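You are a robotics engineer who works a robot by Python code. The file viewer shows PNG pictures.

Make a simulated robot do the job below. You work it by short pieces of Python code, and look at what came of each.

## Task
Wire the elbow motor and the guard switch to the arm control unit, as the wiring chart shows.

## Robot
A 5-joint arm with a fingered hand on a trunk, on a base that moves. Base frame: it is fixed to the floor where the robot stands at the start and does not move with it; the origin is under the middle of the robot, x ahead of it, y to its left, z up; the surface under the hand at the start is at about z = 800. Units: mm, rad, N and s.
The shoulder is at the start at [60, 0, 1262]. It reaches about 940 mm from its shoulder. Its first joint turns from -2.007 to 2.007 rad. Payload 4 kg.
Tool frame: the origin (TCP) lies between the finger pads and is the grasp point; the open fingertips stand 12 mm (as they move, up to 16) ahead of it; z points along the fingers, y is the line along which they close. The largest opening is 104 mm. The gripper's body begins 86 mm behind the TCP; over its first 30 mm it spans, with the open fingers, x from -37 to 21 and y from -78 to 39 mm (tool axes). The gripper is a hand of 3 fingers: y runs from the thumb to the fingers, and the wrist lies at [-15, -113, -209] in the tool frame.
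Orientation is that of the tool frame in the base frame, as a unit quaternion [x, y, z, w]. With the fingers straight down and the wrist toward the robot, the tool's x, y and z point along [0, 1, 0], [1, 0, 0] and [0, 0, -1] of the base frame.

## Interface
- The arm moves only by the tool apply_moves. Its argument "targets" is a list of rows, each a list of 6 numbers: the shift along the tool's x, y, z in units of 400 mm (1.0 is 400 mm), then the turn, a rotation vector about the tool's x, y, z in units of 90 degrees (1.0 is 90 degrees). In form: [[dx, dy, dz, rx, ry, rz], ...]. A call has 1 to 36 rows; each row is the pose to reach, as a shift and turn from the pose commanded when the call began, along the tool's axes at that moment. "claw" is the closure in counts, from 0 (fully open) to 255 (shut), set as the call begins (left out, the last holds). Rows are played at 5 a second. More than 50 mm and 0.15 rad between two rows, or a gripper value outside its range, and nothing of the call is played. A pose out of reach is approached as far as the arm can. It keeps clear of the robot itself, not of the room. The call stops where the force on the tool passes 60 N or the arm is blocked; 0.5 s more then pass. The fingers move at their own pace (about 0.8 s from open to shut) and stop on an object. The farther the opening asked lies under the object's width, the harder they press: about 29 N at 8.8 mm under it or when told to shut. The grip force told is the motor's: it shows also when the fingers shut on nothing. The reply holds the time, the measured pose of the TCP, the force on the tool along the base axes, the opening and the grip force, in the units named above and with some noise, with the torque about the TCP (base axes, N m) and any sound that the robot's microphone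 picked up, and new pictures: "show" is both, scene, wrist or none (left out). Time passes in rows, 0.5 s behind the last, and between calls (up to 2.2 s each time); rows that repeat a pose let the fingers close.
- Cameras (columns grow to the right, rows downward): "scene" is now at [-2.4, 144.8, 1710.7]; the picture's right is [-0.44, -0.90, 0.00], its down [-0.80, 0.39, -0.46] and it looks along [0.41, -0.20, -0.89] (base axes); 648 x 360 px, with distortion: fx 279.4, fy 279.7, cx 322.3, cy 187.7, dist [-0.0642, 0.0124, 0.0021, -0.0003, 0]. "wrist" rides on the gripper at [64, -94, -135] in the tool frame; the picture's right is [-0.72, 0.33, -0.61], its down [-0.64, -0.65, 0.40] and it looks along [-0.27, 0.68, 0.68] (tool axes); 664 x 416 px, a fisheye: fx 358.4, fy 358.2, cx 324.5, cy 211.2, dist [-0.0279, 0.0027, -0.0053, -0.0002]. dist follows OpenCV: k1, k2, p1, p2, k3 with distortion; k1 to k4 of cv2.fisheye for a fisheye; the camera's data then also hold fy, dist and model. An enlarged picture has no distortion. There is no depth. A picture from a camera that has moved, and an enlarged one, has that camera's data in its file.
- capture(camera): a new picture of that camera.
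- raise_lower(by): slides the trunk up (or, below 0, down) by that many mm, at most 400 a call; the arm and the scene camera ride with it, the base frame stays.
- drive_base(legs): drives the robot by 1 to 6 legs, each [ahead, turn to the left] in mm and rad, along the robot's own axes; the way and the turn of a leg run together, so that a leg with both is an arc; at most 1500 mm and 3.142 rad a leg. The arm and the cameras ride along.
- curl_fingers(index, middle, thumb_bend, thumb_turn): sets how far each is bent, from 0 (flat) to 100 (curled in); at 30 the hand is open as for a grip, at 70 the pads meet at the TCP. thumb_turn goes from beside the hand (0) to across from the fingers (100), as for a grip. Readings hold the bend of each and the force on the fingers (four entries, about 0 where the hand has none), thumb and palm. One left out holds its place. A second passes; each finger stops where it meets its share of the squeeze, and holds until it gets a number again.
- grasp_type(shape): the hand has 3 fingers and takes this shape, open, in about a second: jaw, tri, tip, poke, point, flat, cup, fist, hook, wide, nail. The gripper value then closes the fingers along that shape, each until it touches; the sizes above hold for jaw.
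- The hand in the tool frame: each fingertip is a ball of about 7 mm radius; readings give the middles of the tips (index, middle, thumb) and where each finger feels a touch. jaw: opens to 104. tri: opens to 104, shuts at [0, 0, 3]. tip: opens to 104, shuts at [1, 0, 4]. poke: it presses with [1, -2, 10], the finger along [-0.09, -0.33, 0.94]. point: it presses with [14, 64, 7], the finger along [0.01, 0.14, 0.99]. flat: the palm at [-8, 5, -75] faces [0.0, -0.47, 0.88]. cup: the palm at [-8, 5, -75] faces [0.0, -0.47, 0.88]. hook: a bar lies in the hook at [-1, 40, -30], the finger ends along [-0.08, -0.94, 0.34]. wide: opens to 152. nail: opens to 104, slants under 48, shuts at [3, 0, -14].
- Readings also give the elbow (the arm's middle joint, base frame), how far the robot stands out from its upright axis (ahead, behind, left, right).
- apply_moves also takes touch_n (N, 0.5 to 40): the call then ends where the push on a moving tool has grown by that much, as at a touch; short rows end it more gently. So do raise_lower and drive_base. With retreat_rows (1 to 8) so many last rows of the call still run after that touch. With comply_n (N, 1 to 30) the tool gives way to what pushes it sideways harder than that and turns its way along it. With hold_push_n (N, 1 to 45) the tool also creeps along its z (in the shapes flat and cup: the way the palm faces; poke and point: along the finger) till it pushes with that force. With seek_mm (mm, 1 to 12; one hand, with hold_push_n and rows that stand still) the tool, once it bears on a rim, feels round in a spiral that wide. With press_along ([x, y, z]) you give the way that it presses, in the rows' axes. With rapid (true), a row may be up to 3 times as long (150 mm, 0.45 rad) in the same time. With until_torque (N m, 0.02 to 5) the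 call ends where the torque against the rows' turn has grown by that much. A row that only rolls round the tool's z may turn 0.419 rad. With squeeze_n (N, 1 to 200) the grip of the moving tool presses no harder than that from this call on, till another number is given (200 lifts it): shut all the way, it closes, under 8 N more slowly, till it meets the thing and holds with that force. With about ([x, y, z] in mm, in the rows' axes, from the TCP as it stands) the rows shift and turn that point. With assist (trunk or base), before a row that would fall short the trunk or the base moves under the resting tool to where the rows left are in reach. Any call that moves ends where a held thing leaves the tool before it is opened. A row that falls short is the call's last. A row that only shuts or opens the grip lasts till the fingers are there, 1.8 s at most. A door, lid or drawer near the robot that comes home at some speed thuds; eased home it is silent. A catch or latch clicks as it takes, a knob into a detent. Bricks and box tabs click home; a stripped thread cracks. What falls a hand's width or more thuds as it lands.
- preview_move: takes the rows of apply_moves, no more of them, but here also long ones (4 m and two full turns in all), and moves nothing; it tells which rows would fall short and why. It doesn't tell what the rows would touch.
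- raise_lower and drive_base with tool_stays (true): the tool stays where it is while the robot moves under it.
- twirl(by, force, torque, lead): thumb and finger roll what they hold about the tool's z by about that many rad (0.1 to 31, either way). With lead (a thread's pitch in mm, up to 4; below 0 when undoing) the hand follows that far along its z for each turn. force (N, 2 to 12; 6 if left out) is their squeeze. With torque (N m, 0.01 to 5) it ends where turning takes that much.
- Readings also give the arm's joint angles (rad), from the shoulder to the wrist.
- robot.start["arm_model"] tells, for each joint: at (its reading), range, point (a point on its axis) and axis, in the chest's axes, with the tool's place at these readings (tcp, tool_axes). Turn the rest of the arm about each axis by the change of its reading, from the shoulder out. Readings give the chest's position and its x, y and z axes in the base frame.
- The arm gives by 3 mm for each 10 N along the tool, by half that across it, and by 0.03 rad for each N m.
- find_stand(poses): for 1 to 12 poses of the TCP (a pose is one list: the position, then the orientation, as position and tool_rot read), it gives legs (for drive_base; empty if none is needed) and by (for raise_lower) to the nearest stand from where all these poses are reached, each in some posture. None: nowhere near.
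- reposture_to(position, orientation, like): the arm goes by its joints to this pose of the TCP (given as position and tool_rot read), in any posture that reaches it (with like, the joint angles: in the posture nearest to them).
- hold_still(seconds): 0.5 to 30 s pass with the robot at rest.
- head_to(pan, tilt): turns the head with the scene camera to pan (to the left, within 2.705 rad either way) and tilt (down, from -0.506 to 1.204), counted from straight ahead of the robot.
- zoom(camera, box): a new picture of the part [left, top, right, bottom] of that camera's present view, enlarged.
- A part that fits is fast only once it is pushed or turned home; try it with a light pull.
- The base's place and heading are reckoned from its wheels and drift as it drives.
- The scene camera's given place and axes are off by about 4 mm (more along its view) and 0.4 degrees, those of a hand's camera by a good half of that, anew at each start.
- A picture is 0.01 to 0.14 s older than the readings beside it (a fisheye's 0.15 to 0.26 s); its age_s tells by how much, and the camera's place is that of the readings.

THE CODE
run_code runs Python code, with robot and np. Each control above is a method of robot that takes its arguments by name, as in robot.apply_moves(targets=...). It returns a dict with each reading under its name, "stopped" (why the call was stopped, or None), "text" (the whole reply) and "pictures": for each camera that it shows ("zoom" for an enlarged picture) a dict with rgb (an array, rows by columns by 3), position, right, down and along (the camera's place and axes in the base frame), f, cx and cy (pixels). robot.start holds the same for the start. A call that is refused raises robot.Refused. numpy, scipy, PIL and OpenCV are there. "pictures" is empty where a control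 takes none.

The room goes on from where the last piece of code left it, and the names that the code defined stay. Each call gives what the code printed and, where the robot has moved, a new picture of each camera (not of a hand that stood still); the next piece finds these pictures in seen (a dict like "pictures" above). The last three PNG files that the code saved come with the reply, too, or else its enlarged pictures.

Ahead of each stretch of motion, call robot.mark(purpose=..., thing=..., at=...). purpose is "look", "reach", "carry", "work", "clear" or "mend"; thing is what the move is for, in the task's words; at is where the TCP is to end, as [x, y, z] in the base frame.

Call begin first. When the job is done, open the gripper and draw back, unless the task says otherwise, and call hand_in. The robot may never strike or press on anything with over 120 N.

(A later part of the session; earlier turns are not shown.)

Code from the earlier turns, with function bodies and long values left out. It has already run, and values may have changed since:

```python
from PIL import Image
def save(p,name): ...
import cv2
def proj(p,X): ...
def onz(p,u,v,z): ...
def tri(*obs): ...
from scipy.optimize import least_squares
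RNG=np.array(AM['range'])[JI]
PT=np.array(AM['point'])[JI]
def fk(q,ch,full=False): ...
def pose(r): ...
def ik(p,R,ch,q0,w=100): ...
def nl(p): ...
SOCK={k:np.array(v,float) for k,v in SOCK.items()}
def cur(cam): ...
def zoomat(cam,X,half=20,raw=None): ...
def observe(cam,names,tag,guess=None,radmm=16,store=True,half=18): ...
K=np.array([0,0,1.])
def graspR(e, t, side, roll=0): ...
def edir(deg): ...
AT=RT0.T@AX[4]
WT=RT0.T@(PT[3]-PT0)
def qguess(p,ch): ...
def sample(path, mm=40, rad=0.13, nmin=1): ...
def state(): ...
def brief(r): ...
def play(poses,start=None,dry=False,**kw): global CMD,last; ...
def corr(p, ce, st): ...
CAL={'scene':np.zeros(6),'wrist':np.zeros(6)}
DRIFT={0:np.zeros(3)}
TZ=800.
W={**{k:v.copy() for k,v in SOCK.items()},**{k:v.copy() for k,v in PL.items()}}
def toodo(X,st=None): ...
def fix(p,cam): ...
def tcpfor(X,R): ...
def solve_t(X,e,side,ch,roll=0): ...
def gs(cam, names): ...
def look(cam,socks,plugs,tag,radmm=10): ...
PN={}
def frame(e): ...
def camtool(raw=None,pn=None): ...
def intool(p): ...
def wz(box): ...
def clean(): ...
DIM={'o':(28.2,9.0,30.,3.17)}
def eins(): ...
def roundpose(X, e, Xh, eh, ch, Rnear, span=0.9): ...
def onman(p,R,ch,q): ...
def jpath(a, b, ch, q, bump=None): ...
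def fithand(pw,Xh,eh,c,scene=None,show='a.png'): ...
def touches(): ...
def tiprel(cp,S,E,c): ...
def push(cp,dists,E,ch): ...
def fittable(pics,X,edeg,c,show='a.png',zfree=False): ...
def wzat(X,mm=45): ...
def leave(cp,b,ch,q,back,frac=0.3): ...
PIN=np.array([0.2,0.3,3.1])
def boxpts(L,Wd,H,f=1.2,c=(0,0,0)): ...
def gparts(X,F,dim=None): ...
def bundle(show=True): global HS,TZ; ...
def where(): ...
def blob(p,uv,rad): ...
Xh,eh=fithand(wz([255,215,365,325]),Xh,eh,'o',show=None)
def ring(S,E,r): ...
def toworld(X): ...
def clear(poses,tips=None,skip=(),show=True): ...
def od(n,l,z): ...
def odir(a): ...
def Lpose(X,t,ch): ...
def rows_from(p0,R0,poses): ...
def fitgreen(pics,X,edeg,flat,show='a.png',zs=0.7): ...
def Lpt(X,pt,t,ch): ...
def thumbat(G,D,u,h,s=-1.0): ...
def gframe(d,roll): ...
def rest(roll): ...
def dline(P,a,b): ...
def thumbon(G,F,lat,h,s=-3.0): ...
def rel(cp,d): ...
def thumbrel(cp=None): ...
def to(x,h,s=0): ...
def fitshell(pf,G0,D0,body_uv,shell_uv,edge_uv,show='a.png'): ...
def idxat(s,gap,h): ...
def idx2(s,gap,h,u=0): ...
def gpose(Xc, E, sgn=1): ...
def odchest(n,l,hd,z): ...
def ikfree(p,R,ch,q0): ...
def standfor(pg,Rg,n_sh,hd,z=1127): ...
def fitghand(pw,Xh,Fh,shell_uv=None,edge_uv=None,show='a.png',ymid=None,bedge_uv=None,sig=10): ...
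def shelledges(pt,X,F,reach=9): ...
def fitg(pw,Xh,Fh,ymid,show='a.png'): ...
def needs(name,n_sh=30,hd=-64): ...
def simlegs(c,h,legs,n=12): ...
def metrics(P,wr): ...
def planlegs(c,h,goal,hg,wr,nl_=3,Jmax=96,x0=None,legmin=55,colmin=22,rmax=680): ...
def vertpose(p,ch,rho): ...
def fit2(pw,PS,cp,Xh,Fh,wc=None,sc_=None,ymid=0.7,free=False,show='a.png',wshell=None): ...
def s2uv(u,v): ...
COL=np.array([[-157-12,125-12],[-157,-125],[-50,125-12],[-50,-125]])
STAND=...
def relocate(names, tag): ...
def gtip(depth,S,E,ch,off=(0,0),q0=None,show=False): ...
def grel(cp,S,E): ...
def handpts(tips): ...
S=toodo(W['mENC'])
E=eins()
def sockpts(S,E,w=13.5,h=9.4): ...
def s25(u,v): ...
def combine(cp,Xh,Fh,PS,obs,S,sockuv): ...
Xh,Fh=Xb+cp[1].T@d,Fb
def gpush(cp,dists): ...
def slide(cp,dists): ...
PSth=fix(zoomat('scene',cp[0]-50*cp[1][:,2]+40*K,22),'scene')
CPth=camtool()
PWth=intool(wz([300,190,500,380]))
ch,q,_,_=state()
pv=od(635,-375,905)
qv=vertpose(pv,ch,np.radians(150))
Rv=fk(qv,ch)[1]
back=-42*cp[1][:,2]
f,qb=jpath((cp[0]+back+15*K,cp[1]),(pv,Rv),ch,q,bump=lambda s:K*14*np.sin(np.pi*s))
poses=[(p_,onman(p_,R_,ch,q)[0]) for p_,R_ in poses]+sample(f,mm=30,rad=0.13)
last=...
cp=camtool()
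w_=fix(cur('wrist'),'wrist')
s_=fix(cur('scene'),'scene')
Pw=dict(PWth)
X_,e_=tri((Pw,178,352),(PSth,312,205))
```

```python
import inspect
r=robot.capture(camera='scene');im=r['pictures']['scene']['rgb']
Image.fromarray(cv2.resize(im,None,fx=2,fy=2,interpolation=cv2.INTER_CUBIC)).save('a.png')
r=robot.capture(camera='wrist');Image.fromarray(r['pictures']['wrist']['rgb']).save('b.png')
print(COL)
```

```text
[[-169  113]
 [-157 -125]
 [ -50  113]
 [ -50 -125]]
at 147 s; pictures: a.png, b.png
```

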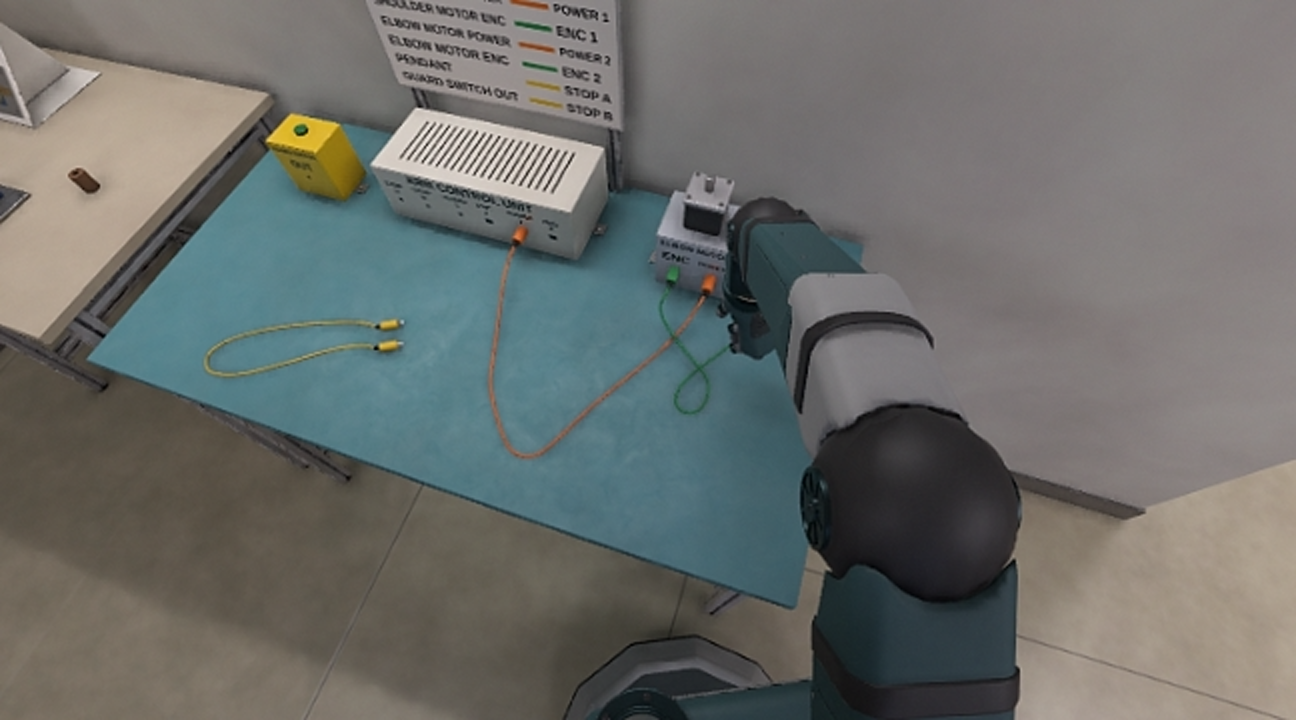

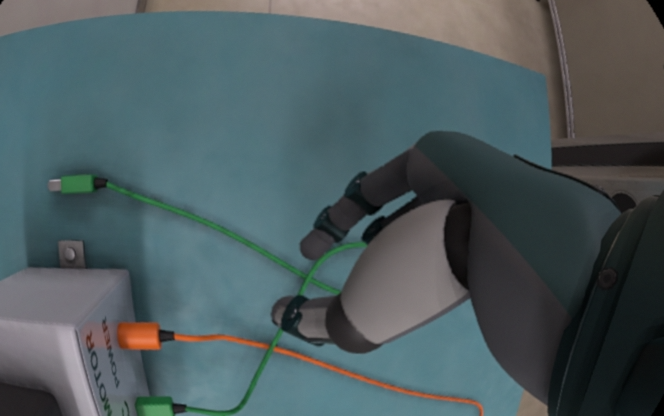

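```python
clean()
DIM['y']=(27.5,7.1,9.5,2.5)
print(np.degrees(RNG).round(),AT,WT,PT[0])
ps=[fix(zoomat('scene',toodo(W[k]),12),'scene') for k in('y1','y2')]
YY={}
for k,p,nm in zip(('y1','y2'),ps,'ab'):
    YY[k]=fittable([p],toodo(W[k]),-68,'y',show=nm+'.png')
    print(k,nl(toworld(YY[k][0])[0]),YY[k][1]+5.5+DRIFT[STAND][2])
def evalstand(ns,ls,hd,z=1127):
    h=np.radians(hd);c=(ns-60*np.cos(h),ls-60*np.sin(h));cB=odchest(*c,hd,z);print('shoulder',ns,ls,'centre',np.round(c))
    for k,sk in(('y1','gOUT'),('y2','uB')):
        X=toodo(W[k]);e=odir(-62.5)
        t=solve_t(X,e,'R',cB);R=graspR(e,t,'R');p=tcpfor(X,R)
        qq,er,ea=ikfree(p,R,cB,np.r_[qguess(p,cB)[:4],-1.0])
        Xh_=PIN;eh_=R.T@e
        E=eins();Xs=toodo(W[sk])-14*E
        pi,Ri=roundpose(Xs,E,Xh_,eh_,cB,graspR(E,t,'R'),1.3)
        q2,er,ea=ikfree(pi,Ri,cB,np.r_[qguess(pi,cB)[:4],qq[4]])
        cl=clear([(pi,Ri)],tips=[[0.5,13,4],[-8,-3,-58],[0,-13,3]],show=False)
        print('  ',k,'t',np.degrees(t).round(1),'q',np.degrees(qq).round(),'ins q',np.degrees(q2).round(),'roll',np.degrees(np.arcsin(Ri[2,1])).round(),{a:b[0::2] for a,b in cl.items() if b[0]<30})
for ns,ls in((30,300),(30,350),(80,260),(80,320),(125,260),(30,250)):
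    evalstand(ns,ls,-70)
```

```text
[[-112.  112.]
 [ -18.  155.]
 [   2.  147.]
 [-115.  115.]
 [-172.  172.]] [-0.   0.6  0.8] [ -15.06 -113.42 -209.21] [ 60.    0.  -99.9]
plug [532.68 104.31 806.66] dir -67.19 cost 5.3
y1 [529.38 157.89 806.66] -61.17240632617744
plug [495.03  88.66 806.66] dir -67.12 cost 5.1
y2 [493.59 138.37 806.66] -61.09330795865078
shoulder 30 300 centre [  9. 356.]
   y1 t 40.9 q [-57.  48. 126. -47. -55.] ins q [ -85.   60.   73.   15. -100.] roll -36.0 {'guard': (4.6, 1)}
   y2 t 46.4 q [-54.  49. 132. -58. -60.] ins q [ -64.   57.   82.    6. -129.] roll -52.0 {'unit': (3.2, 1), 'table': (27.2, 2)}
shoulder 30 350 centre [  9. 406.]
   y1 t 50.6 q [-52.  52. 125. -57. -64.] ins q [ -81.   57.   83.    1. -112.] roll -41.0 {'guard': (4.7, 1)}
   y2 t 59.1 q [-49.  56. 130. -72. -70.] ins q [ -60.   58.   87.   -9. -149.] roll -65.0 {'unit': (3.2, 0), 'table': (16.1, 3)}
shoulder 80 260 centre [ 59. 316.]
   y1 t 36.0 q [-60.  45. 135. -50. -50.] ins q [-89.  55.  80.  15. -92.] roll -32.0 {'guard': (4.6, 1)}
   y2 t 40.9 q [-56.  47. 141. -61. -55.] ins q [ -68.   51.   92.    5. -120.] roll -46.0 {'unit': (3.2, 1)}
shoulder 80 320 centre [ 59. 376.]
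   y1 t 47.4 q [-53.  50. 135. -62. -61.] ins q [ -84.   52.   92.   -2. -105.] roll -37.0 {'guard': (4.6, 1)}
   y2 t 55.6 q [-50.  55. 139. -77. -68.] ins q [ -62.   52.   99.  -13. -142.] roll -60.0 {'unit': (3.2, 0), 'table': (19.5, 3)}
shoulder 125 260 centre [104. 316.]
   y1 t 37.5 q [-59.  45. 143. -59. -52.] ins q [-90.  49.  93.   6. -91.] roll -32.0 {'guard': (4.6, 1)}
   y2 t 43.4 q [-55.  49. 148. -72. -58.] ins q [ -67.   46.  104.   -4. -123.] roll -48.0 {'unit': (3.2, 1), 'table': (29.1, 2)}
shoulder 30 250 centre [  9. 306.]
   y1 t 33.2 q [-61.  45. 126. -40. -47.] ins q [-88.  65.  60.  28. -91.] roll -33.0 {'guard': (4.6, 1)}
   y2 t 37.1 q [-59.  45. 133. -49. -52.] ins q [ -69.   58.   75.   18. -116.] roll -44.0 {'unit': (3.2, 1)}
at 147 s; pictures: a.png, b.png
```

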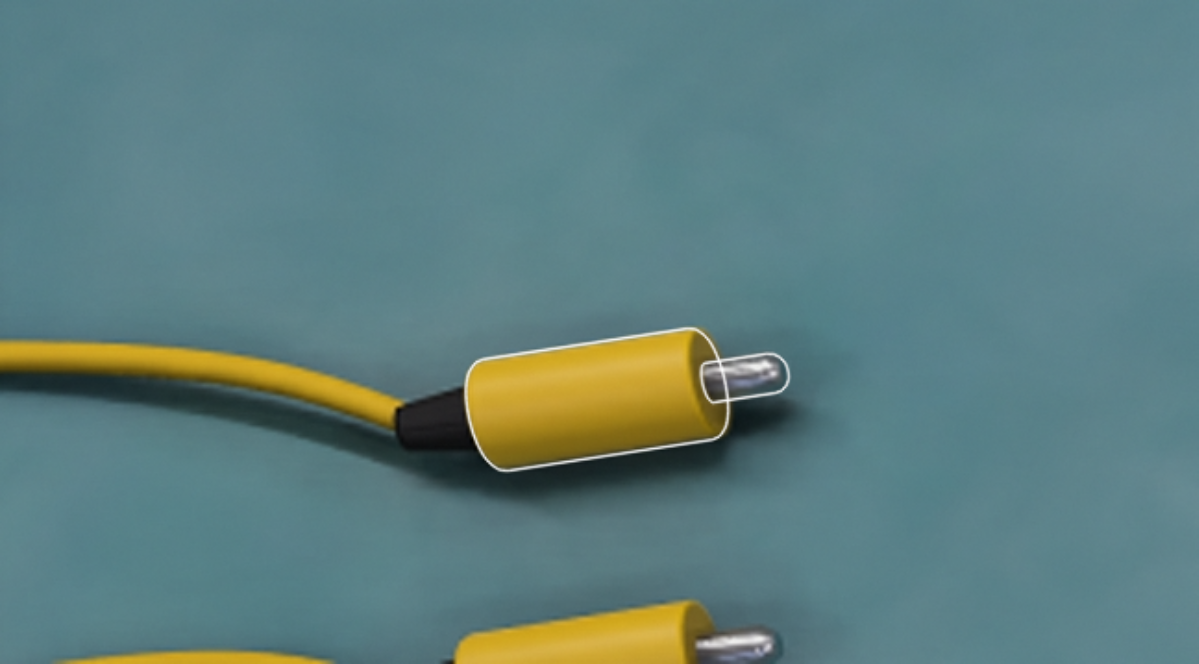

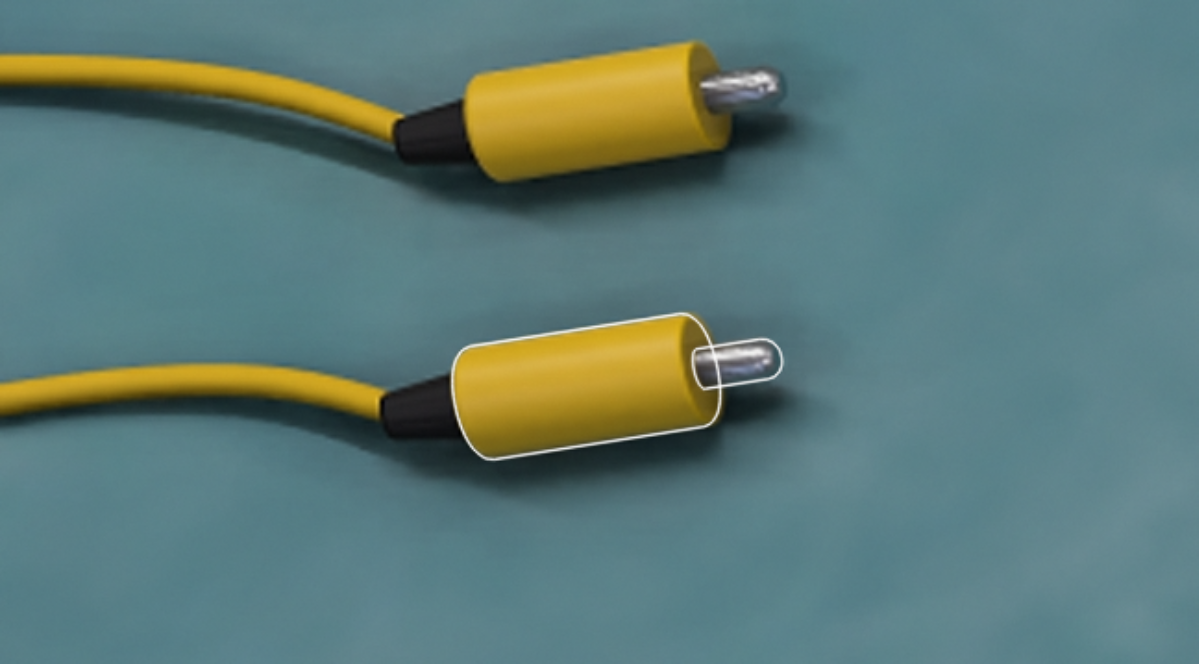

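```python
clean()
c,h=where()
goal=np.array([50,333.]);hg=-75
def f(x):
    legs=x.reshape(-1,2)*[300,1];P=simlegs(c,h,legs)
    return np.r_[(P[-1,:2]-goal),(P[-1,2]-hg)*2,legs[:,1]*4,np.diff(legs[:,0])*0.003]
s=least_squares(f,np.array([-1,-.5,-1,0,-1,.4]));legs=s.x.reshape(-1,2)*[300,1];P=simlegs(c,h,legs)
print(legs.round(3),P[::6].round(1));J,re_,lg,col=metrics(P,(500,0));print(lg.min(),col.min())
raw=cur('scene');im=cv2.resize(raw['rgb'],None,fx=2,fy=2,interpolation=cv2.INTER_CUBIC)
for x in P[::6]:
    for a in np.radians(np.arange(0,360,4)):
        X=od(x[0]+286*np.cos(a),x[1]+286*np.sin(a),0)
        if (X-raw['position'])@raw['along']>50:
            u=proj(raw,X);cv2.circle(im,(int(u[0]*2),int(u[1]*2)),1,(255,0,0),-1)
Image.fromarray(im).save('a.png')
evalstand(65,275,-75)
```

```text
base centre n,l,z [  -1.43 -541.67 1128.3 ] heading -64.91
[[   3.2    -0.49]
 [-436.63   -0.17]
 [-450.16    0.48]] [[  -1.4 -541.7  -64.9]
 [  -0.9 -543.2  -78.9]
 [  -0.8 -544.8  -93. ]
 [  19.8 -327.5  -97.8]
 [  58.7 -112.7 -102.7]
 [  81.3  110.7  -88.9]
 [  50.   333.   -75.1]]
49.74206985200209 97.09722267638227
shoulder 65 275 centre [ 49. 333.]
   y1 t 38.0 q [-63.  46. 133. -50. -52.] ins q [-92.  56.  79.  14. -95.] roll -33.0 {'guard': (4.6, 1)}
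   y2 t 43.2 q [-60.  48. 139. -61. -57.] ins q [ -71.   53.   90.    4. -124.] roll -48.0 {'unit': (3.2, 1), 'table': (28.9, 2)}
at 147 s; pictures: a.png
```

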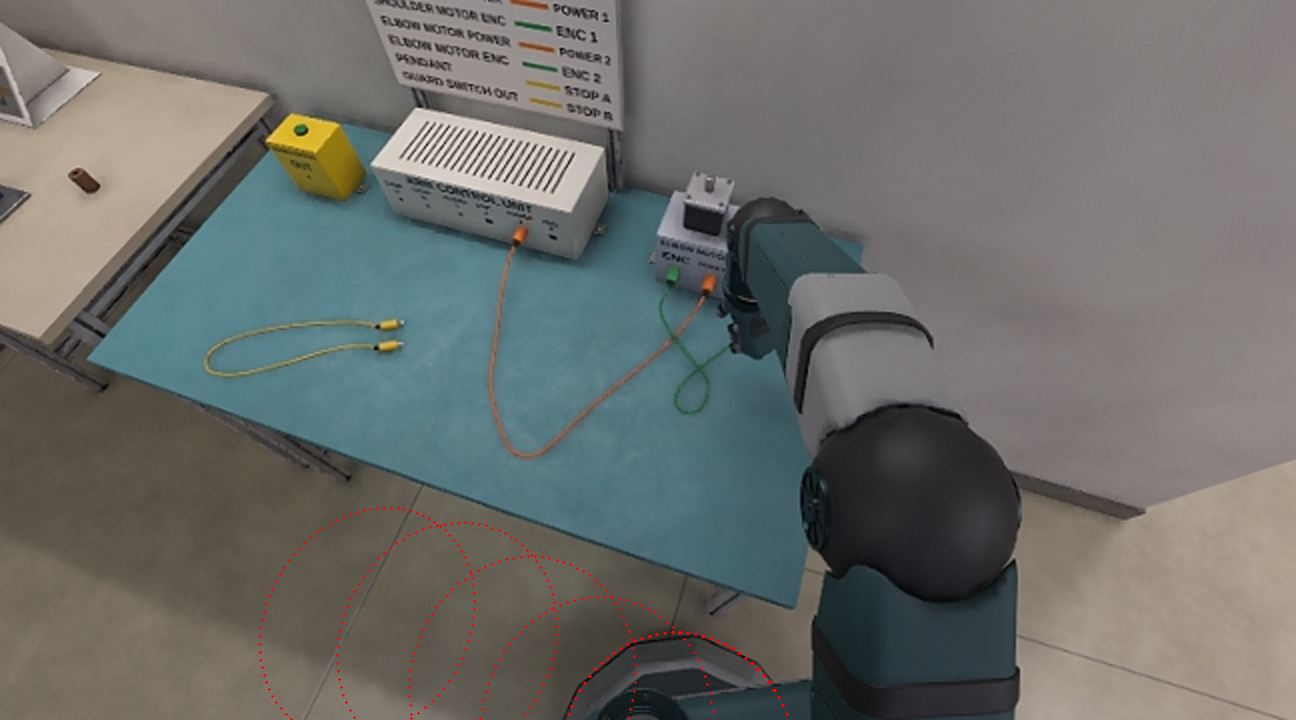

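```python
clean()
def f(x):
    legs=x.reshape(-1,2)*[300,1];P=simlegs(c,h,legs)
    return np.r_[(P[-1,:2]-goal),(P[-1,2]-hg)*2,legs[:,1]/np.abs(legs[:,0])*1000]
s=least_squares(f,np.array([-1,-.6,-2,.4]));legs=s.x.reshape(-1,2)*[300,1];P=simlegs(c,h,legs)
print(legs.round(3),P[::6].round(1));J,re_,lg,col=metrics(P,(500,0));print(lg.min(),col.min())
cY=odchest(*goal,hg,1128.3)
X=toodo(W['y1'])+[0,0,95];e=odir(-61.2);t=solve_t(X,e,'R',cY);R=graspR(e,t,'R');p=tcpfor(X,R)
qY=ikfree(p,R,cY,np.radians([-63,40,133,-40,-52]))[0];print(np.degrees(qY),np.degrees(t))
ch,q,p0,R0=state();cp=camtool()
pb,Rb=fk(qY,ch)
def path(s):
    return fk(q+(qY-q)*s,ch)
poses=sample(path,mm=42,rad=0.135);print(len(poses),[round(p_[0][2]) for p_ in poses[::3]]);clear(poses)
play(poses,start=cp,dry=True)
```

```text
[[-469.3    -0.91]
 [-433.11    0.73]] [[  -1.4 -541.7  -64.9]
 [ -50.2 -314.1  -90.9]
 [   5.8  -88.3 -116.9]
 [  66.9  118.3  -96. ]
 [  50.   333.   -75. ]]
56.11961305442043 101.98477169608483
[-63.37  27.98 138.62 -38.84 -54.29] 39.940664787605925
27 [904, 897, 890, 884, 878, 874, 874, 880, 894]
{}
27 rows; every row is in reach
fingertips at the last pose, as now bent (base frame): [[435.0, -663.0, 896.0], [401.0, -650.0, 954.0], [403.0, -686.0, 899.0]]
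at 147 s; pictures: scene, wrist
```

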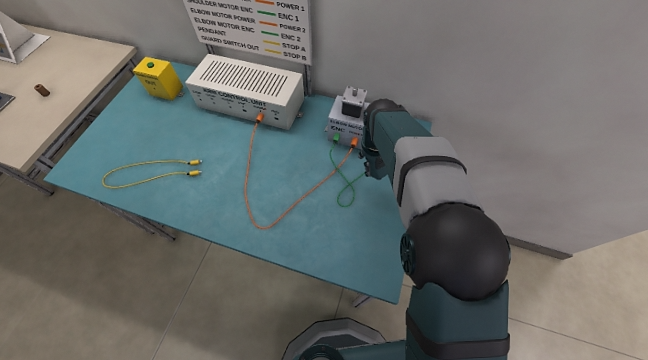

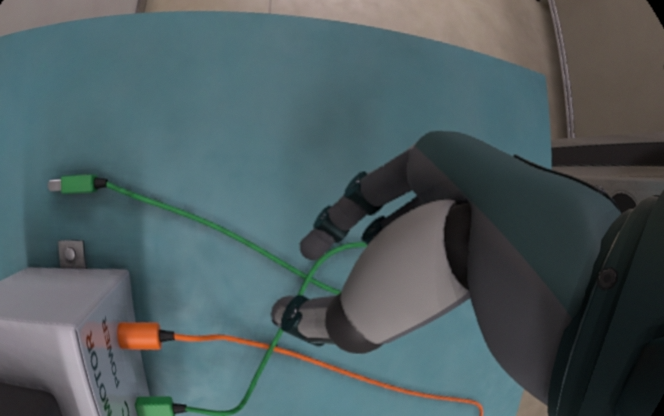

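```python
g,qb=jpath(cp,(pb,Rb),ch,q,bump=lambda s:np.array([0,0,12*np.sin(np.pi*s)]))
def g(s):
    qq=q+(qY-q)*s;p_,R_=fk(qq,ch);p_=p_.copy();p_[2]=cp[0][2]+(pb[2]-cp[0][2])*s+8*np.sin(np.pi*s)
    return p_,onman(p_,R_,ch,qq)[0]
poses=sample(g,mm=42,rad=0.135);clear(poses)
robot.mark(purpose='reach',thing='yellow lead plug for the guard switch',at=[float(v) for v in toodo(W['y1'])])
play(poses,start=cp,claw=195);print(last['shape'],last['bend'])
```

```text
end pose off 0.3039844133468287 [-102.59   15.84   83.08]
{}
pos [ 419.3 -675.   904.2] F [-0.5, -0.7, 0.6] T [0.0, 0.02, 0.01] w 21.9 gf 0.0 stopped None
  tips [[0.4, 18.9, 3.2], [-8.2, -4.7, -49.0], [0.3, -20.4, 2.5]] ff [0.0, 0.0, 0.0, 0.0, 0.0, 0.0] q [-63.3  27.5 139.1 -38.8 -54.8]
  > joints allow a turn about the tool's z of: [0.0, 0.0]
  err [-1.47 -0.15  0.26] [-0.34  0.23  0.31] 27 rows
tip [59.0, 93.0, 62.0, 100.0]
at 152 s; pictures: scene, wrist
```

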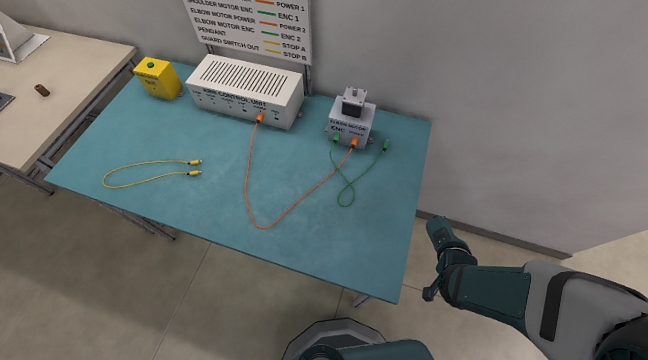

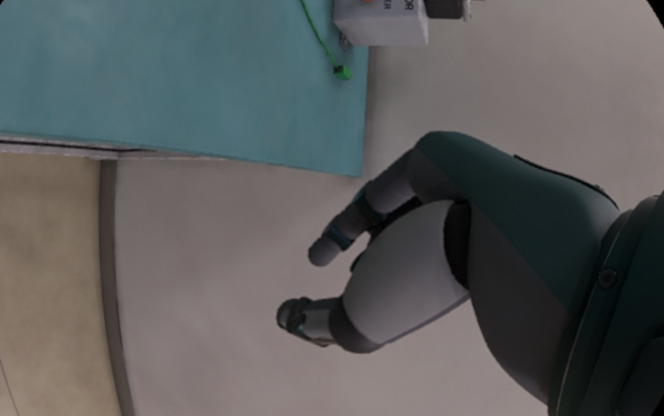

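```python
clean()
pz=fix(zoomat('scene',toodo(W['g1']),12),'scene');G1,D1=fitgreen([pz],toodo(W['g1']),-5,False,'a.png')
c,h=where()
def f(x):
    legs=np.array([[-210,x[0]],[x[1]*300,0],[-210,x[2]]]);P=simlegs(c,h,legs)
    return np.r_[(P[-1,:2]-goal),(P[-1,2]-hg)*2]
s=least_squares(f,[-.55,-1.5,.4]);legs=np.array([[-210,s.x[0]],[s.x[1]*300,0],[-210,s.x[2]]]);P=simlegs(c,h,legs)
print(legs.round(3),P[::6].round(1));J,re_,lg,col=metrics(P,(500,0));print(lg.min(),col.min())
last=robot.drive_base(legs=legs.round(3).tolist());brief(last);CMD=None
STAND=5;DRIFT[5]=DRIFT[4].copy();where()
```

```text
green [ 731.21 -500.11  807.11] n,l [ 790.23 -422.37  807.11] dir -5.36 rel 0.66 cost 1.7 of 98
base centre n,l,z [  -1.43 -541.67 1128.3 ] heading -64.91
[[-210.     -0.62]
 [-469.46    0.  ]
 [-210.      0.45]] [[  -1.4 -541.7  -64.9]
 [ -30.6 -441.2  -82.7]
 [ -27.6 -336.7 -100.5]
 [  15.3 -105.9 -100.5]
 [  58.1  124.9 -100.5]
 [  65.7  229.4  -87.8]
 [  50.   333.   -75. ]]
56.11961305442043 104.8987116940745
pos [531.8 132.8 903.7] F [-0.1, -0.5, 0.7] T [0.0, 0.0, 0.0] w 21.9 gf 0.1 stopped None
  tips [[0.4, 18.9, 3.2], [-8.2, -4.7, -49.0], [0.3, -20.4, 2.5]] ff [0.1, 0.0, 0.0, 0.0, 0.1, 0.0] q [-63.3  27.5 139.  -38.7 -54.6]
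base centre n,l,z [  43.53  346.55 1126.1 ] heading -73.41
at 158 s; pictures: scene, wrist, a.png
```

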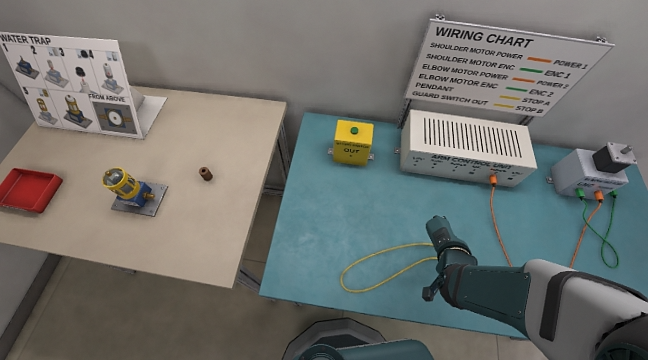

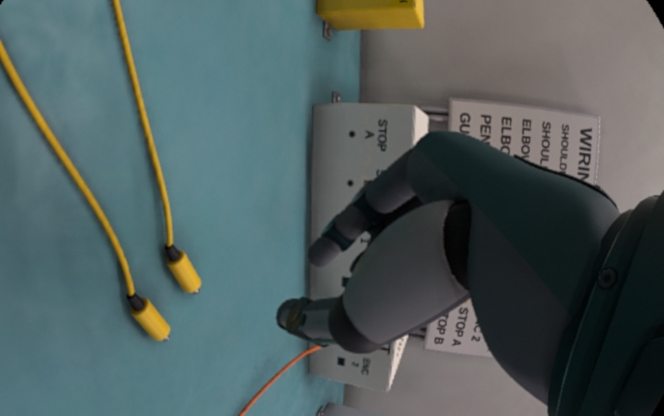

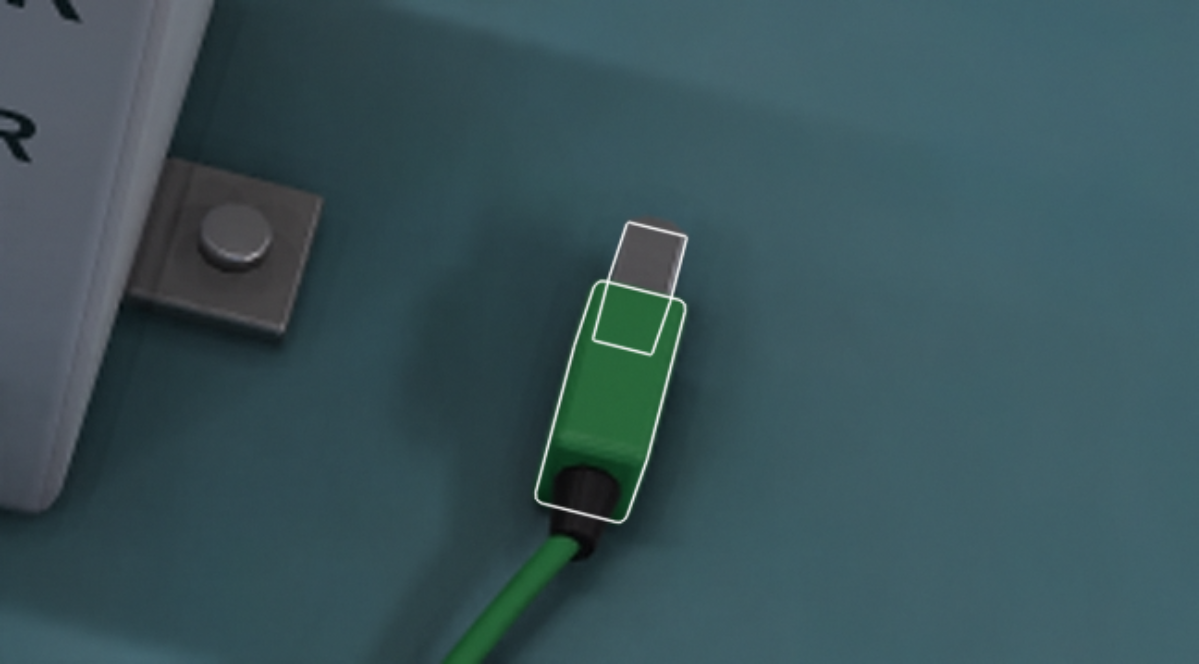

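```python
clean()
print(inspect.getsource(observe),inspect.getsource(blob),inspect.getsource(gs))
raw=cur('scene');im=cv2.resize(raw['rgb'],None,fx=4,fy=4,interpolation=cv2.INTER_CUBIC)
for k in SOCK:
    u=proj(raw,toodo(W[k]));cv2.circle(im,(int(u[0]*4+1.5),int(u[1]*4+1.5)),2,(255,0,0),-1)
Image.fromarray(im[400:900,1200:2592]).save('a.png')
```

```text
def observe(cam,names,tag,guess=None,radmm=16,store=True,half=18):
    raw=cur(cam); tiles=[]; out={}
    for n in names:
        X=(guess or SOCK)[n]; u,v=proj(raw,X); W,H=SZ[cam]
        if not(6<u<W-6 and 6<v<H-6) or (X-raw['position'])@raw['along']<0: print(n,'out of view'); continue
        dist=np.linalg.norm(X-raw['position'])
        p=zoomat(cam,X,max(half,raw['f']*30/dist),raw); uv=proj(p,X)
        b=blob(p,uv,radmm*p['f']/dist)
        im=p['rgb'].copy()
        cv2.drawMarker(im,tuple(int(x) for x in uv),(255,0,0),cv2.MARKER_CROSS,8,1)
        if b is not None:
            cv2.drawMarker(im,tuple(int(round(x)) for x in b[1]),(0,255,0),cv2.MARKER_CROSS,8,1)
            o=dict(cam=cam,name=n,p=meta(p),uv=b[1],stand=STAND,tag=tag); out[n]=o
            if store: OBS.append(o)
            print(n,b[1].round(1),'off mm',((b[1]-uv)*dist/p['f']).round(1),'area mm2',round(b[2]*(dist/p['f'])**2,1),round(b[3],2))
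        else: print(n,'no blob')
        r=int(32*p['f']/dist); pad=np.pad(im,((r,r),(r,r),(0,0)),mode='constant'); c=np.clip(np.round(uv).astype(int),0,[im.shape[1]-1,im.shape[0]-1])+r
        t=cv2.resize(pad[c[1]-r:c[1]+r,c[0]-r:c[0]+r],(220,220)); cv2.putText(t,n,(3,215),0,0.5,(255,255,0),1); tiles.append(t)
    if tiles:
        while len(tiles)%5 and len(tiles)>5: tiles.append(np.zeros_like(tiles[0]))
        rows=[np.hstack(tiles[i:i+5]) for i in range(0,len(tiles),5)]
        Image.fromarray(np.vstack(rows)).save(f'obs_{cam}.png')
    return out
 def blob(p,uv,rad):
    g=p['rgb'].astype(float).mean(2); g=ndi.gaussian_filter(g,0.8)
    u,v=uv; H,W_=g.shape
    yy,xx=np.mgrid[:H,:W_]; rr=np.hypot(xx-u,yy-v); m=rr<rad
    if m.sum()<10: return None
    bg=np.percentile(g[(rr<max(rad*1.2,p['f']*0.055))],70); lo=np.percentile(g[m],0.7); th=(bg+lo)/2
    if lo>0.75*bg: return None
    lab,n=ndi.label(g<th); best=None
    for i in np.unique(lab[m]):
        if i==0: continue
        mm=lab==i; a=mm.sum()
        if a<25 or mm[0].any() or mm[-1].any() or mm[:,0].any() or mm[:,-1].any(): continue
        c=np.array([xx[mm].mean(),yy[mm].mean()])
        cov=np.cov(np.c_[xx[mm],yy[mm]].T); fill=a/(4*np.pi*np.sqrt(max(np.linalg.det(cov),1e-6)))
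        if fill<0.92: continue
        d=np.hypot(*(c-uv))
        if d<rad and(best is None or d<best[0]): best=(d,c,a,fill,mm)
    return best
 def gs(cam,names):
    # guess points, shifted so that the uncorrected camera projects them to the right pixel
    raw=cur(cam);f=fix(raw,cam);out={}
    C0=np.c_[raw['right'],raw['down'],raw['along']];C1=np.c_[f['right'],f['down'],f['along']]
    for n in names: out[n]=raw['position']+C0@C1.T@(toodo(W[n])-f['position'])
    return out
at 158 s; pictures: a.png
```

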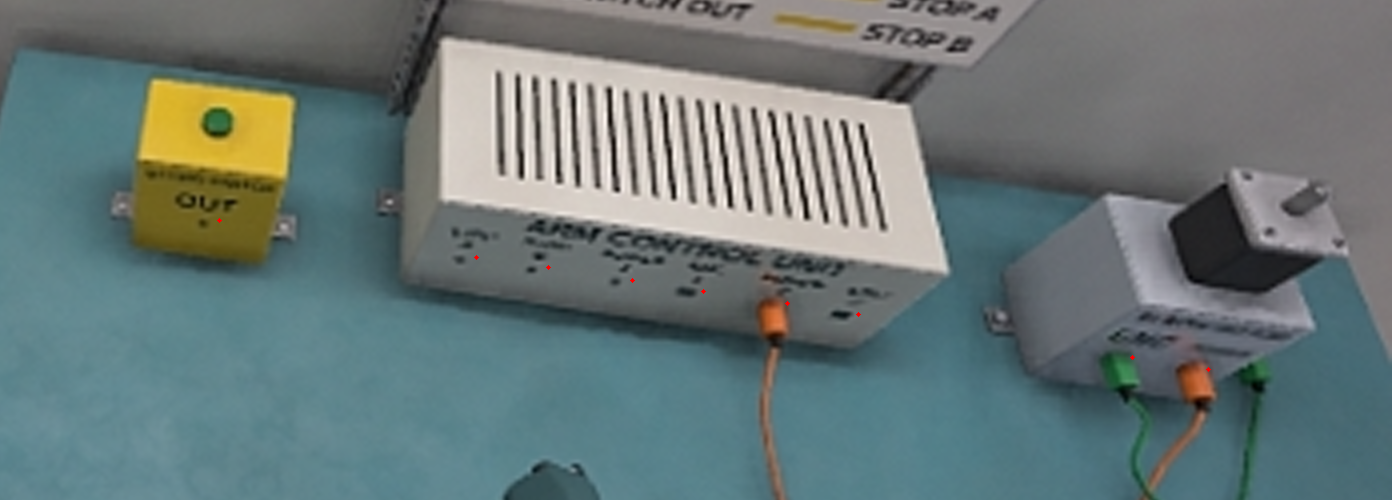

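```python
clean()
DRIFT[5]=DRIFT[4]+[0,-14,0]
look('scene',['gOUT','uA','uB','uP1','uE1','uE2'],[],'s5',radmm=9)
bundle()
look('wrist',['uA','uB','uE2'],[],'s5',radmm=9)
```

```text
gOUT [329.6 168.1] off mm [ 2.4 -3.8] area mm2 18.8 0.99
uA [332.1 168.5] off mm [ 2.  -5.4] area mm2 23.7 1.0
uB [329.6 163.9] off mm [ 1.7 -5.9] area mm2 24.6 0.99
uP1 [329.9 164.2] off mm [ 1.4 -6.7] area mm2 33.4 1.0
uE1 [327.8 160.3] off mm [ 1.2 -7.2] area mm2 95.1 0.96
uE2 [323.6 157.5] off mm [ 0.4 -8.7] area mm2 109.1 0.96
cal {'scene': array([ 0.88, -3.3 ,  1.59,  0.31, -0.01, -0.14]), 'wrist': array([-0.12, -0.25,  0.66, -0.07, -0.07,  0.22])}
table 799.53 hs 49.8 [0.85 0.43] drift [ 2.73 -8.62  0.08] s4b [-0.28  0.01 -0.07 -0.   -0.02  0.  ]
rms 0.13 []
unit normal -5.3988646248494945
uA [337.4 333.3] off mm [ 1.4 -0.2] area mm2 36.4 1.0
uB [336.8 333.4] off mm [ 1.4 -0.2] area mm2 33.8 1.0
uE2 [335.7 321.6] off mm [ 1.5 -0.7] area mm2 123.0 0.96
at 158 s; pictures: obs_scene.png, obs_wrist.png
```

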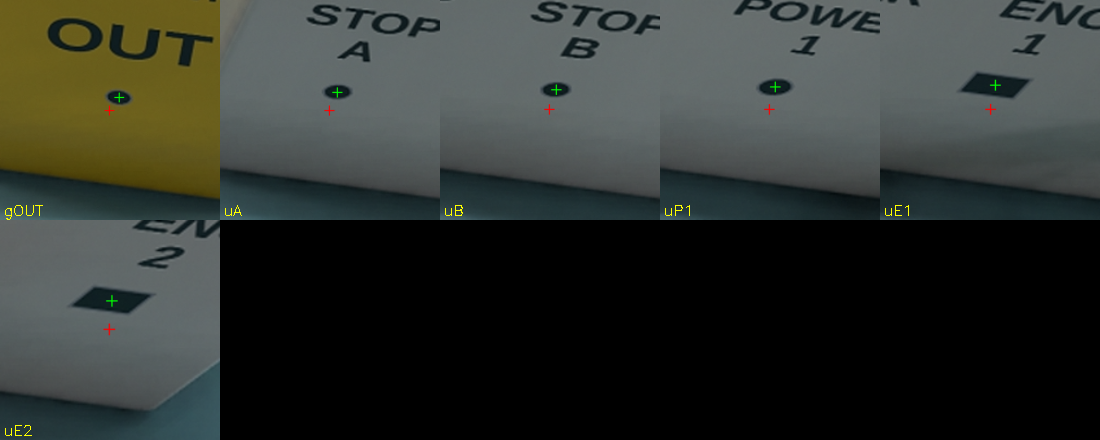

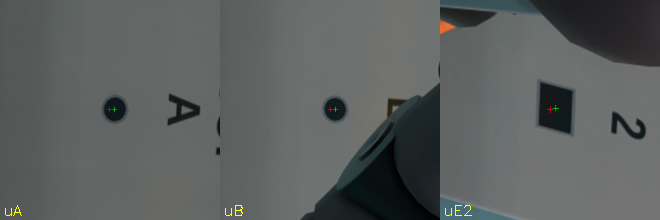

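```python
clean()
bundle();where()
raw=cur('wrist')
for k,nm in zip(('y1','y2'),'ab'):
    X=toodo(W[k]);p=corr(zoomat('wrist',X,55,raw),CAL['wrist']+PN['s5'],np.zeros(3))
    YY[k]=fittable([p],X,-67,'y',show=nm+'.png');print(k,nl(toworld(YY[k][0])[0]),YY[k][1]+5.5+DRIFT[STAND][2])
```

```text
cal {'scene': array([ 1.16, -3.46,  1.66,  0.3 , -0.02, -0.16]), 'wrist': array([-0.07, -0.23,  0.35, -0.08, -0.09,  0.21])}
table 799.9 hs 49.79 [0.81 0.43] drift [ 2.27 -8.54  0.07] s5 [-0.42  0.04 -0.06 -0.02 -0.07 -0.02]
rms 0.14 []
unit normal -5.384444765685714
base centre n,l,z [  38.75  339.73 1126.1 ] heading -73.86
plug [539.62 114.35 807.  ] dir 473.22 cost 3.7
y1 [529.04 157.94 807.  ] 478.7922940865215
plug [502.16  98.45 807.  ] dir -66.87 cost 4.6
y2 [493.3  138.47 807.  ] -61.29788064702996
at 158 s; pictures: a.png, b.png
```

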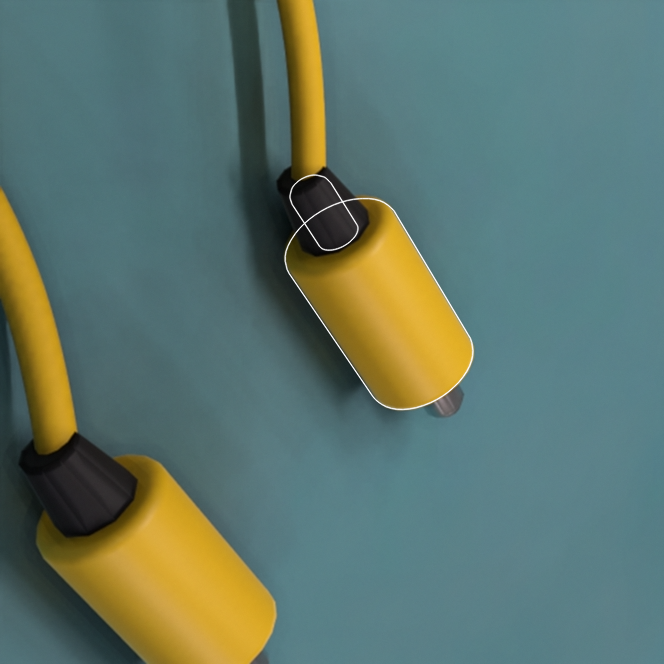

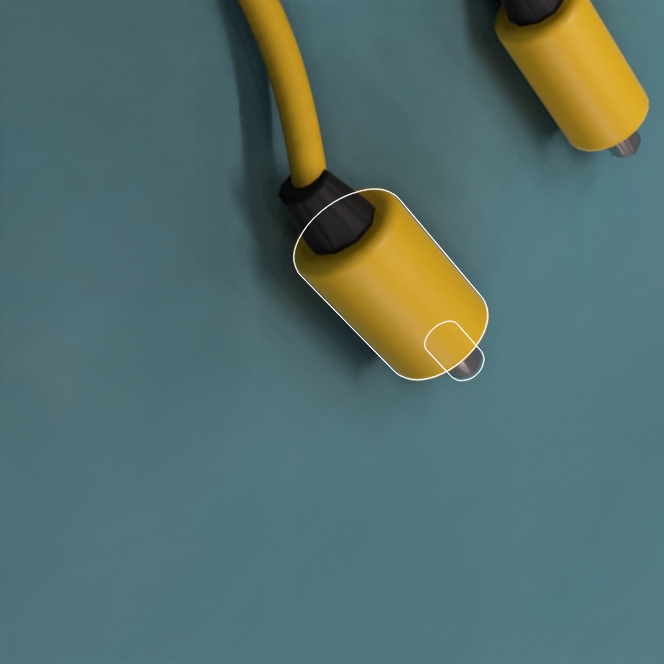

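```python
clean()
ch,q,p0,R0=state();cp=camtool(pn=PN['s5'])
Y1=YY['y1'][0];eY=edir(-66.8)
def ygrasp(X,e,dz,back=2.0):
    Xp=X-e*back+[0,0,dz];t=solve_t(Xp,e,'R',ch);R=graspR(e,t,'R');return tcpfor(Xp,R),R
pg=ygrasp(Y1,eY,3+15);print(np.degrees(ik(*pg,ch,q)[0]),np.degrees(np.arcsin(pg[1][:,2]@eY)))
g,qb=jpath(cp,pg,ch,q);poses=sample(g,mm=25,nmin=4)
robot.mark(purpose='reach',thing='yellow lead plug for the guard switch',at=[float(v) for v in ygrasp(Y1,eY,3)[0]])
play(poses,start=cp,claw=206)
last=robot.hold_still(seconds=0.5);print(last['fingertips'],last['grip_width'])
pw=wz([215,190,385,360]);cp=camtool();p=fix(pw,'wrist')
Yb,Db=fittable([p],Y1,-66.8,'y',show='a.png')
tips=np.array(last['fingertips'])@cp[1].T+cp[0];print((tips-Yb)@frame(eY))
```

```text
[-61.87  43.21 133.18 -49.01 -54.83] 40.527086256895366
pos [538.2 116.8 827.1] F [-0.5, -0.6, 0.7] T [-0.02, -0.04, 0.03] w 17.8 gf 0.0 stopped None
  tips [[-0.7, 17.0, 3.7], [-8.2, -4.7, -49.0], [0.0, -18.8, 3.2]] ff [0.0, 0.2, 0.0, 0.0, 0.0, 0.0] q [-61.8  43.1 133.3 -48.9 -54.8]
  > joints allow a turn about the tool's z of: [0.0, 0.0]
  err [ 0.38 -0.98 -0.39] [ 0.09  0.08 -0.19] 5 rows
[[-0.7, 17.0, 3.7], [-8.2, -4.7, -49.0], [0.0, -18.8, 3.2]] 17.8
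plug [539.51 113.23 807.  ] dir -66.57 cost 3.6
[[ -2.21  16.32  18.54]
 [-30.57  -5.23  63.66]
 [ -3.12 -19.48  18.56]]
at 160 s; pictures: scene, wrist, a.png
```

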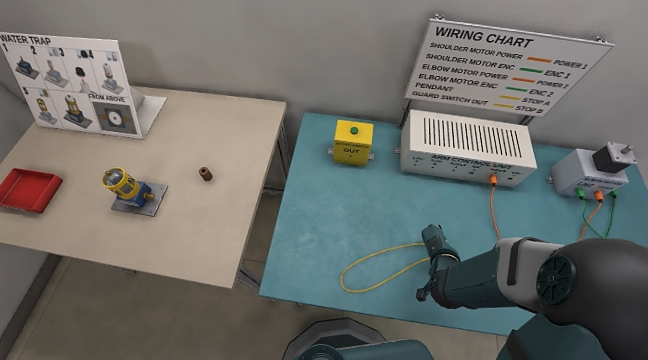

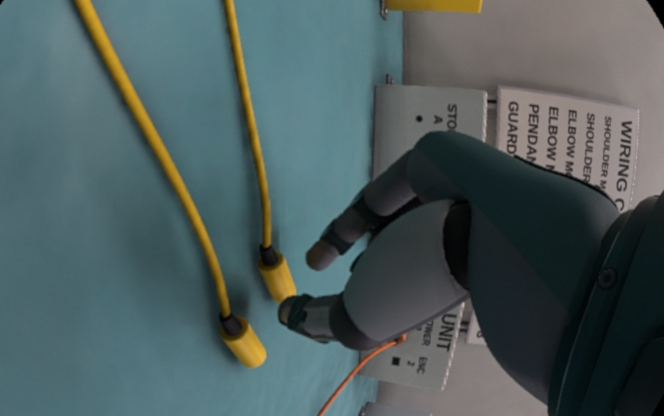

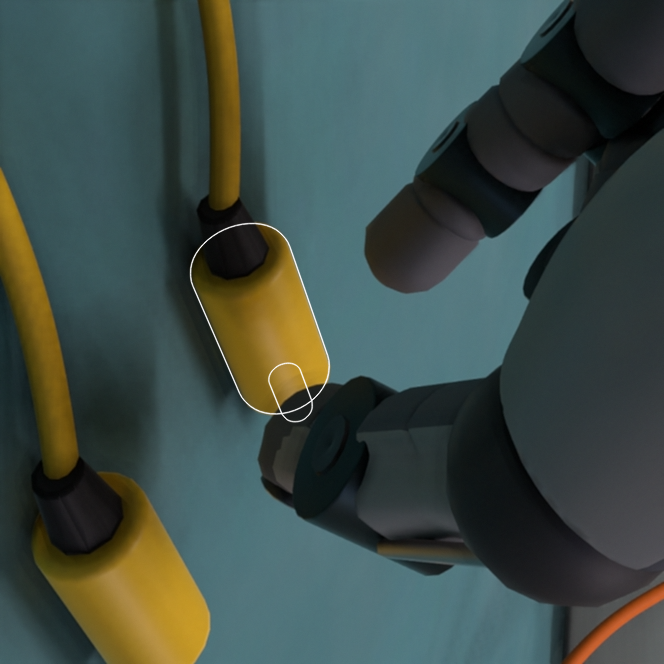

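```python
clean()
ch,q,p0,R0=state();eY=edir(-66.7);lat=frame(eY)[:,1]
poses=[ygrasp(Yb+lat*0.6,eY,dz) for dz in(12,8,5,3.5,2.3)]
play(poses,start=cp,touch_n=2)
cp=camtool();tips=np.array(last['fingertips'])@cp[1].T+cp[0];print((tips-Yb)@frame(eY))
```

```text
pos [539.5 116.1 811.2] F [-0.3, 0.1, 1.0] T [0.0, -0.01, 0.0] w 17.8 gf 0.0 stopped None
  tips [[-0.7, 17.0, 3.7], [-8.2, -4.7, -49.0], [0.0, -18.8, 3.2]] ff [0.1, 0.0, 0.0, 0.0, 0.5, 0.1] q [-61.7  46.6 131.8 -51.5 -55.1]
  > touch: [-, -, [3.1, -20.6, 12.9]]
  > joints allow a turn about the tool's z of: [0.0, 0.0]
  err [ 1.25 -0.8  -0.58] [-0.13 -0.12 -0.11] 5 rows
[[  1.47  18.43   1.7 ]
 [-27.48  -3.29  46.37]
 [  0.49 -17.37   1.53]]
at 162 s; pictures: scene, wrist
```

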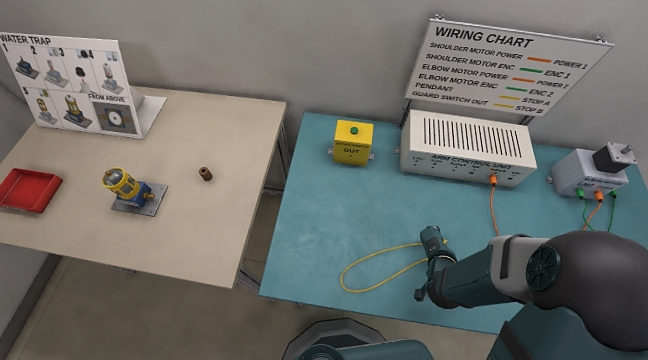

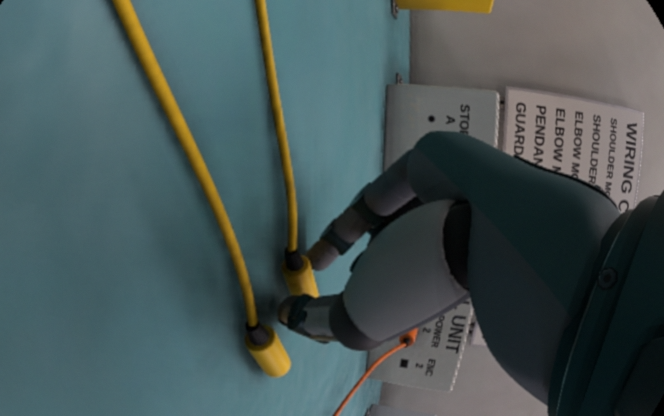

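```python
p0,R0=pose(last)
play([(p0-eY*2.5+[0,0,0.2],R0)],start=(p0,R0))
last=robot.apply_moves(targets=[[0]*6]*3,claw=255);brief(last)
last=robot.hold_still(seconds=0.5);brief(last)
TOUCH=touches();cp=camtool();Xh=cp[1].T@(Yb-cp[0]);eh=cp[1].T@eY;print(Xh,eh)
Xh,eh=fithand(wz([255,215,365,325]),Xh,eh,'y')
```

```text
pos [537.8 118.8 812.6] F [0.9, 0.0, 1.4] T [0.01, 0.03, -0.02] w 17.8 gf 0.1 stopped None
  tips [[-0.7, 17.0, 3.7], [-8.2, -4.7, -49.0], [0.0, -18.8, 3.2]] ff [0.3, 0.0, 0.0, 0.0, 0.3, 0.0] q [-61.9  46.5 132.1 -51.7 -55. ]
  > touch: [[3.5, 18.8, 12.7], -, [3.7, -21.4, 13.2]]
  > joints allow a turn about the tool's z of: [0.0, 0.0]
  err [-0.71  0.4   1.2 ] [ 0.09 -0.19  0.18] 1 rows
pos [537.7 119.2 812.8] F [0.6, 1.2, 1.6] T [-0.03, -0.04, -0.03] w 4.3 gf 14.9 stopped None
  tips [[0.8, 8.8, 4.3], [-7.7, -4.3, -52.5], [-0.8, -11.9, 2.5]] ff [28.5, 0.0, 0.0, 0.0, 27.4, 0.0] q [-61.9  46.5 132.1 -51.8 -54.9]
  > mean force: [0.24, 0.13, 1.37]
  > touch: [[0.9, 5.9, 4.6], -, [0.4, -8.0, 3.8]]
  > joints allow a turn about the tool's z of: [0.0, 0.0]
pos [537.6 119.  812.9] F [-0.9, -0.4, 3.4] T [-0.02, 0.01, 0.0] w 3.9 gf 12.8 stopped None
  tips [[1.0, 10.2, 5.1], [-7.9, -4.1, -57.1], [-0.2, -12.3, 2.4]] ff [19.4, 0.0, 0.0, 0.0, 16.3, 0.0] q [-61.9  46.5 132.2 -51.7 -54.9]
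  > mean force: [-0.61, -0.03, 2.14]
  > touch: [[1.1, 7.1, 5.9], -, [1.3, -8.0, 4.2]]
Traceback (most recent call last):
  File "code117", line 5, in <module>
    TOUCH=touches();cp=camtool();Xh=cp[1].T@(Yb-cp[0]);eh=cp[1].T@eY;print(Xh,eh)
  File "code34", line 34, in touches
    ln=[l for l in last['text'].split('\n') if l.startswith('touch')][0];v=re.findall(r'\[([-\d., ]+)\]',ln);return [np.array([float(a) for a in x.split(',')]) for x in (v[0],v[-1])]
                                                                           ^^^^^^^^^^
AttributeError: 'numpy.ndarray' object has no attribute 'findall'
at 164 s; pictures: scene, wrist
```

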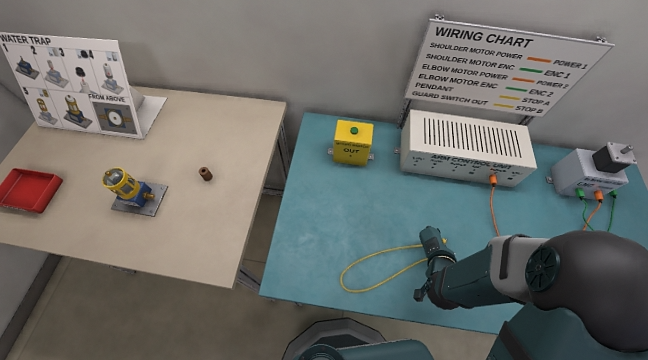

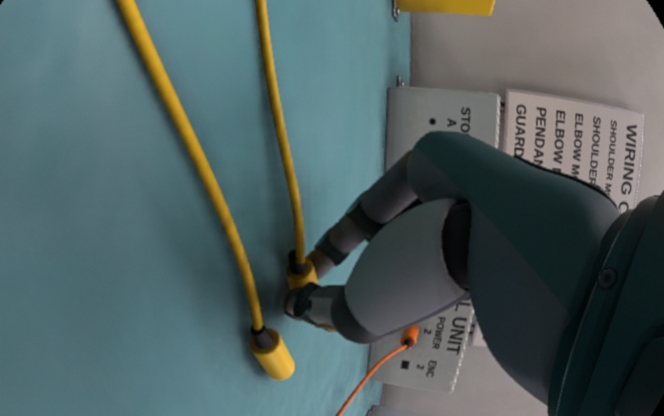

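```python
import re
TOUCH=touches();cp=camtool();Xh=cp[1].T@(Yb-cp[0]);eh=cp[1].T@eY;print(Xh,eh)
Xh,eh=fithand(wz([255,215,365,325]),Xh,eh,'y')
print('height of plug axis',(cp[0]+cp[1]@Xh)[2]-TZ,'dir',cp[1]@eh)
```

```text
[ 1.31 -1.85  7.94] [-0.75  0.    0.66]
Xh [11.64  0.39  0.87] eh [-0.81 -0.08  0.59] t 36.11 tip [-7.09 -1.45 14.53] axis off pinch [ 1.64 -0.03  2.24] cost 21.1
height of plug axis 5.67171901866152 dir [ 0.32 -0.94  0.08]
at 164 s; pictures: a.png
```

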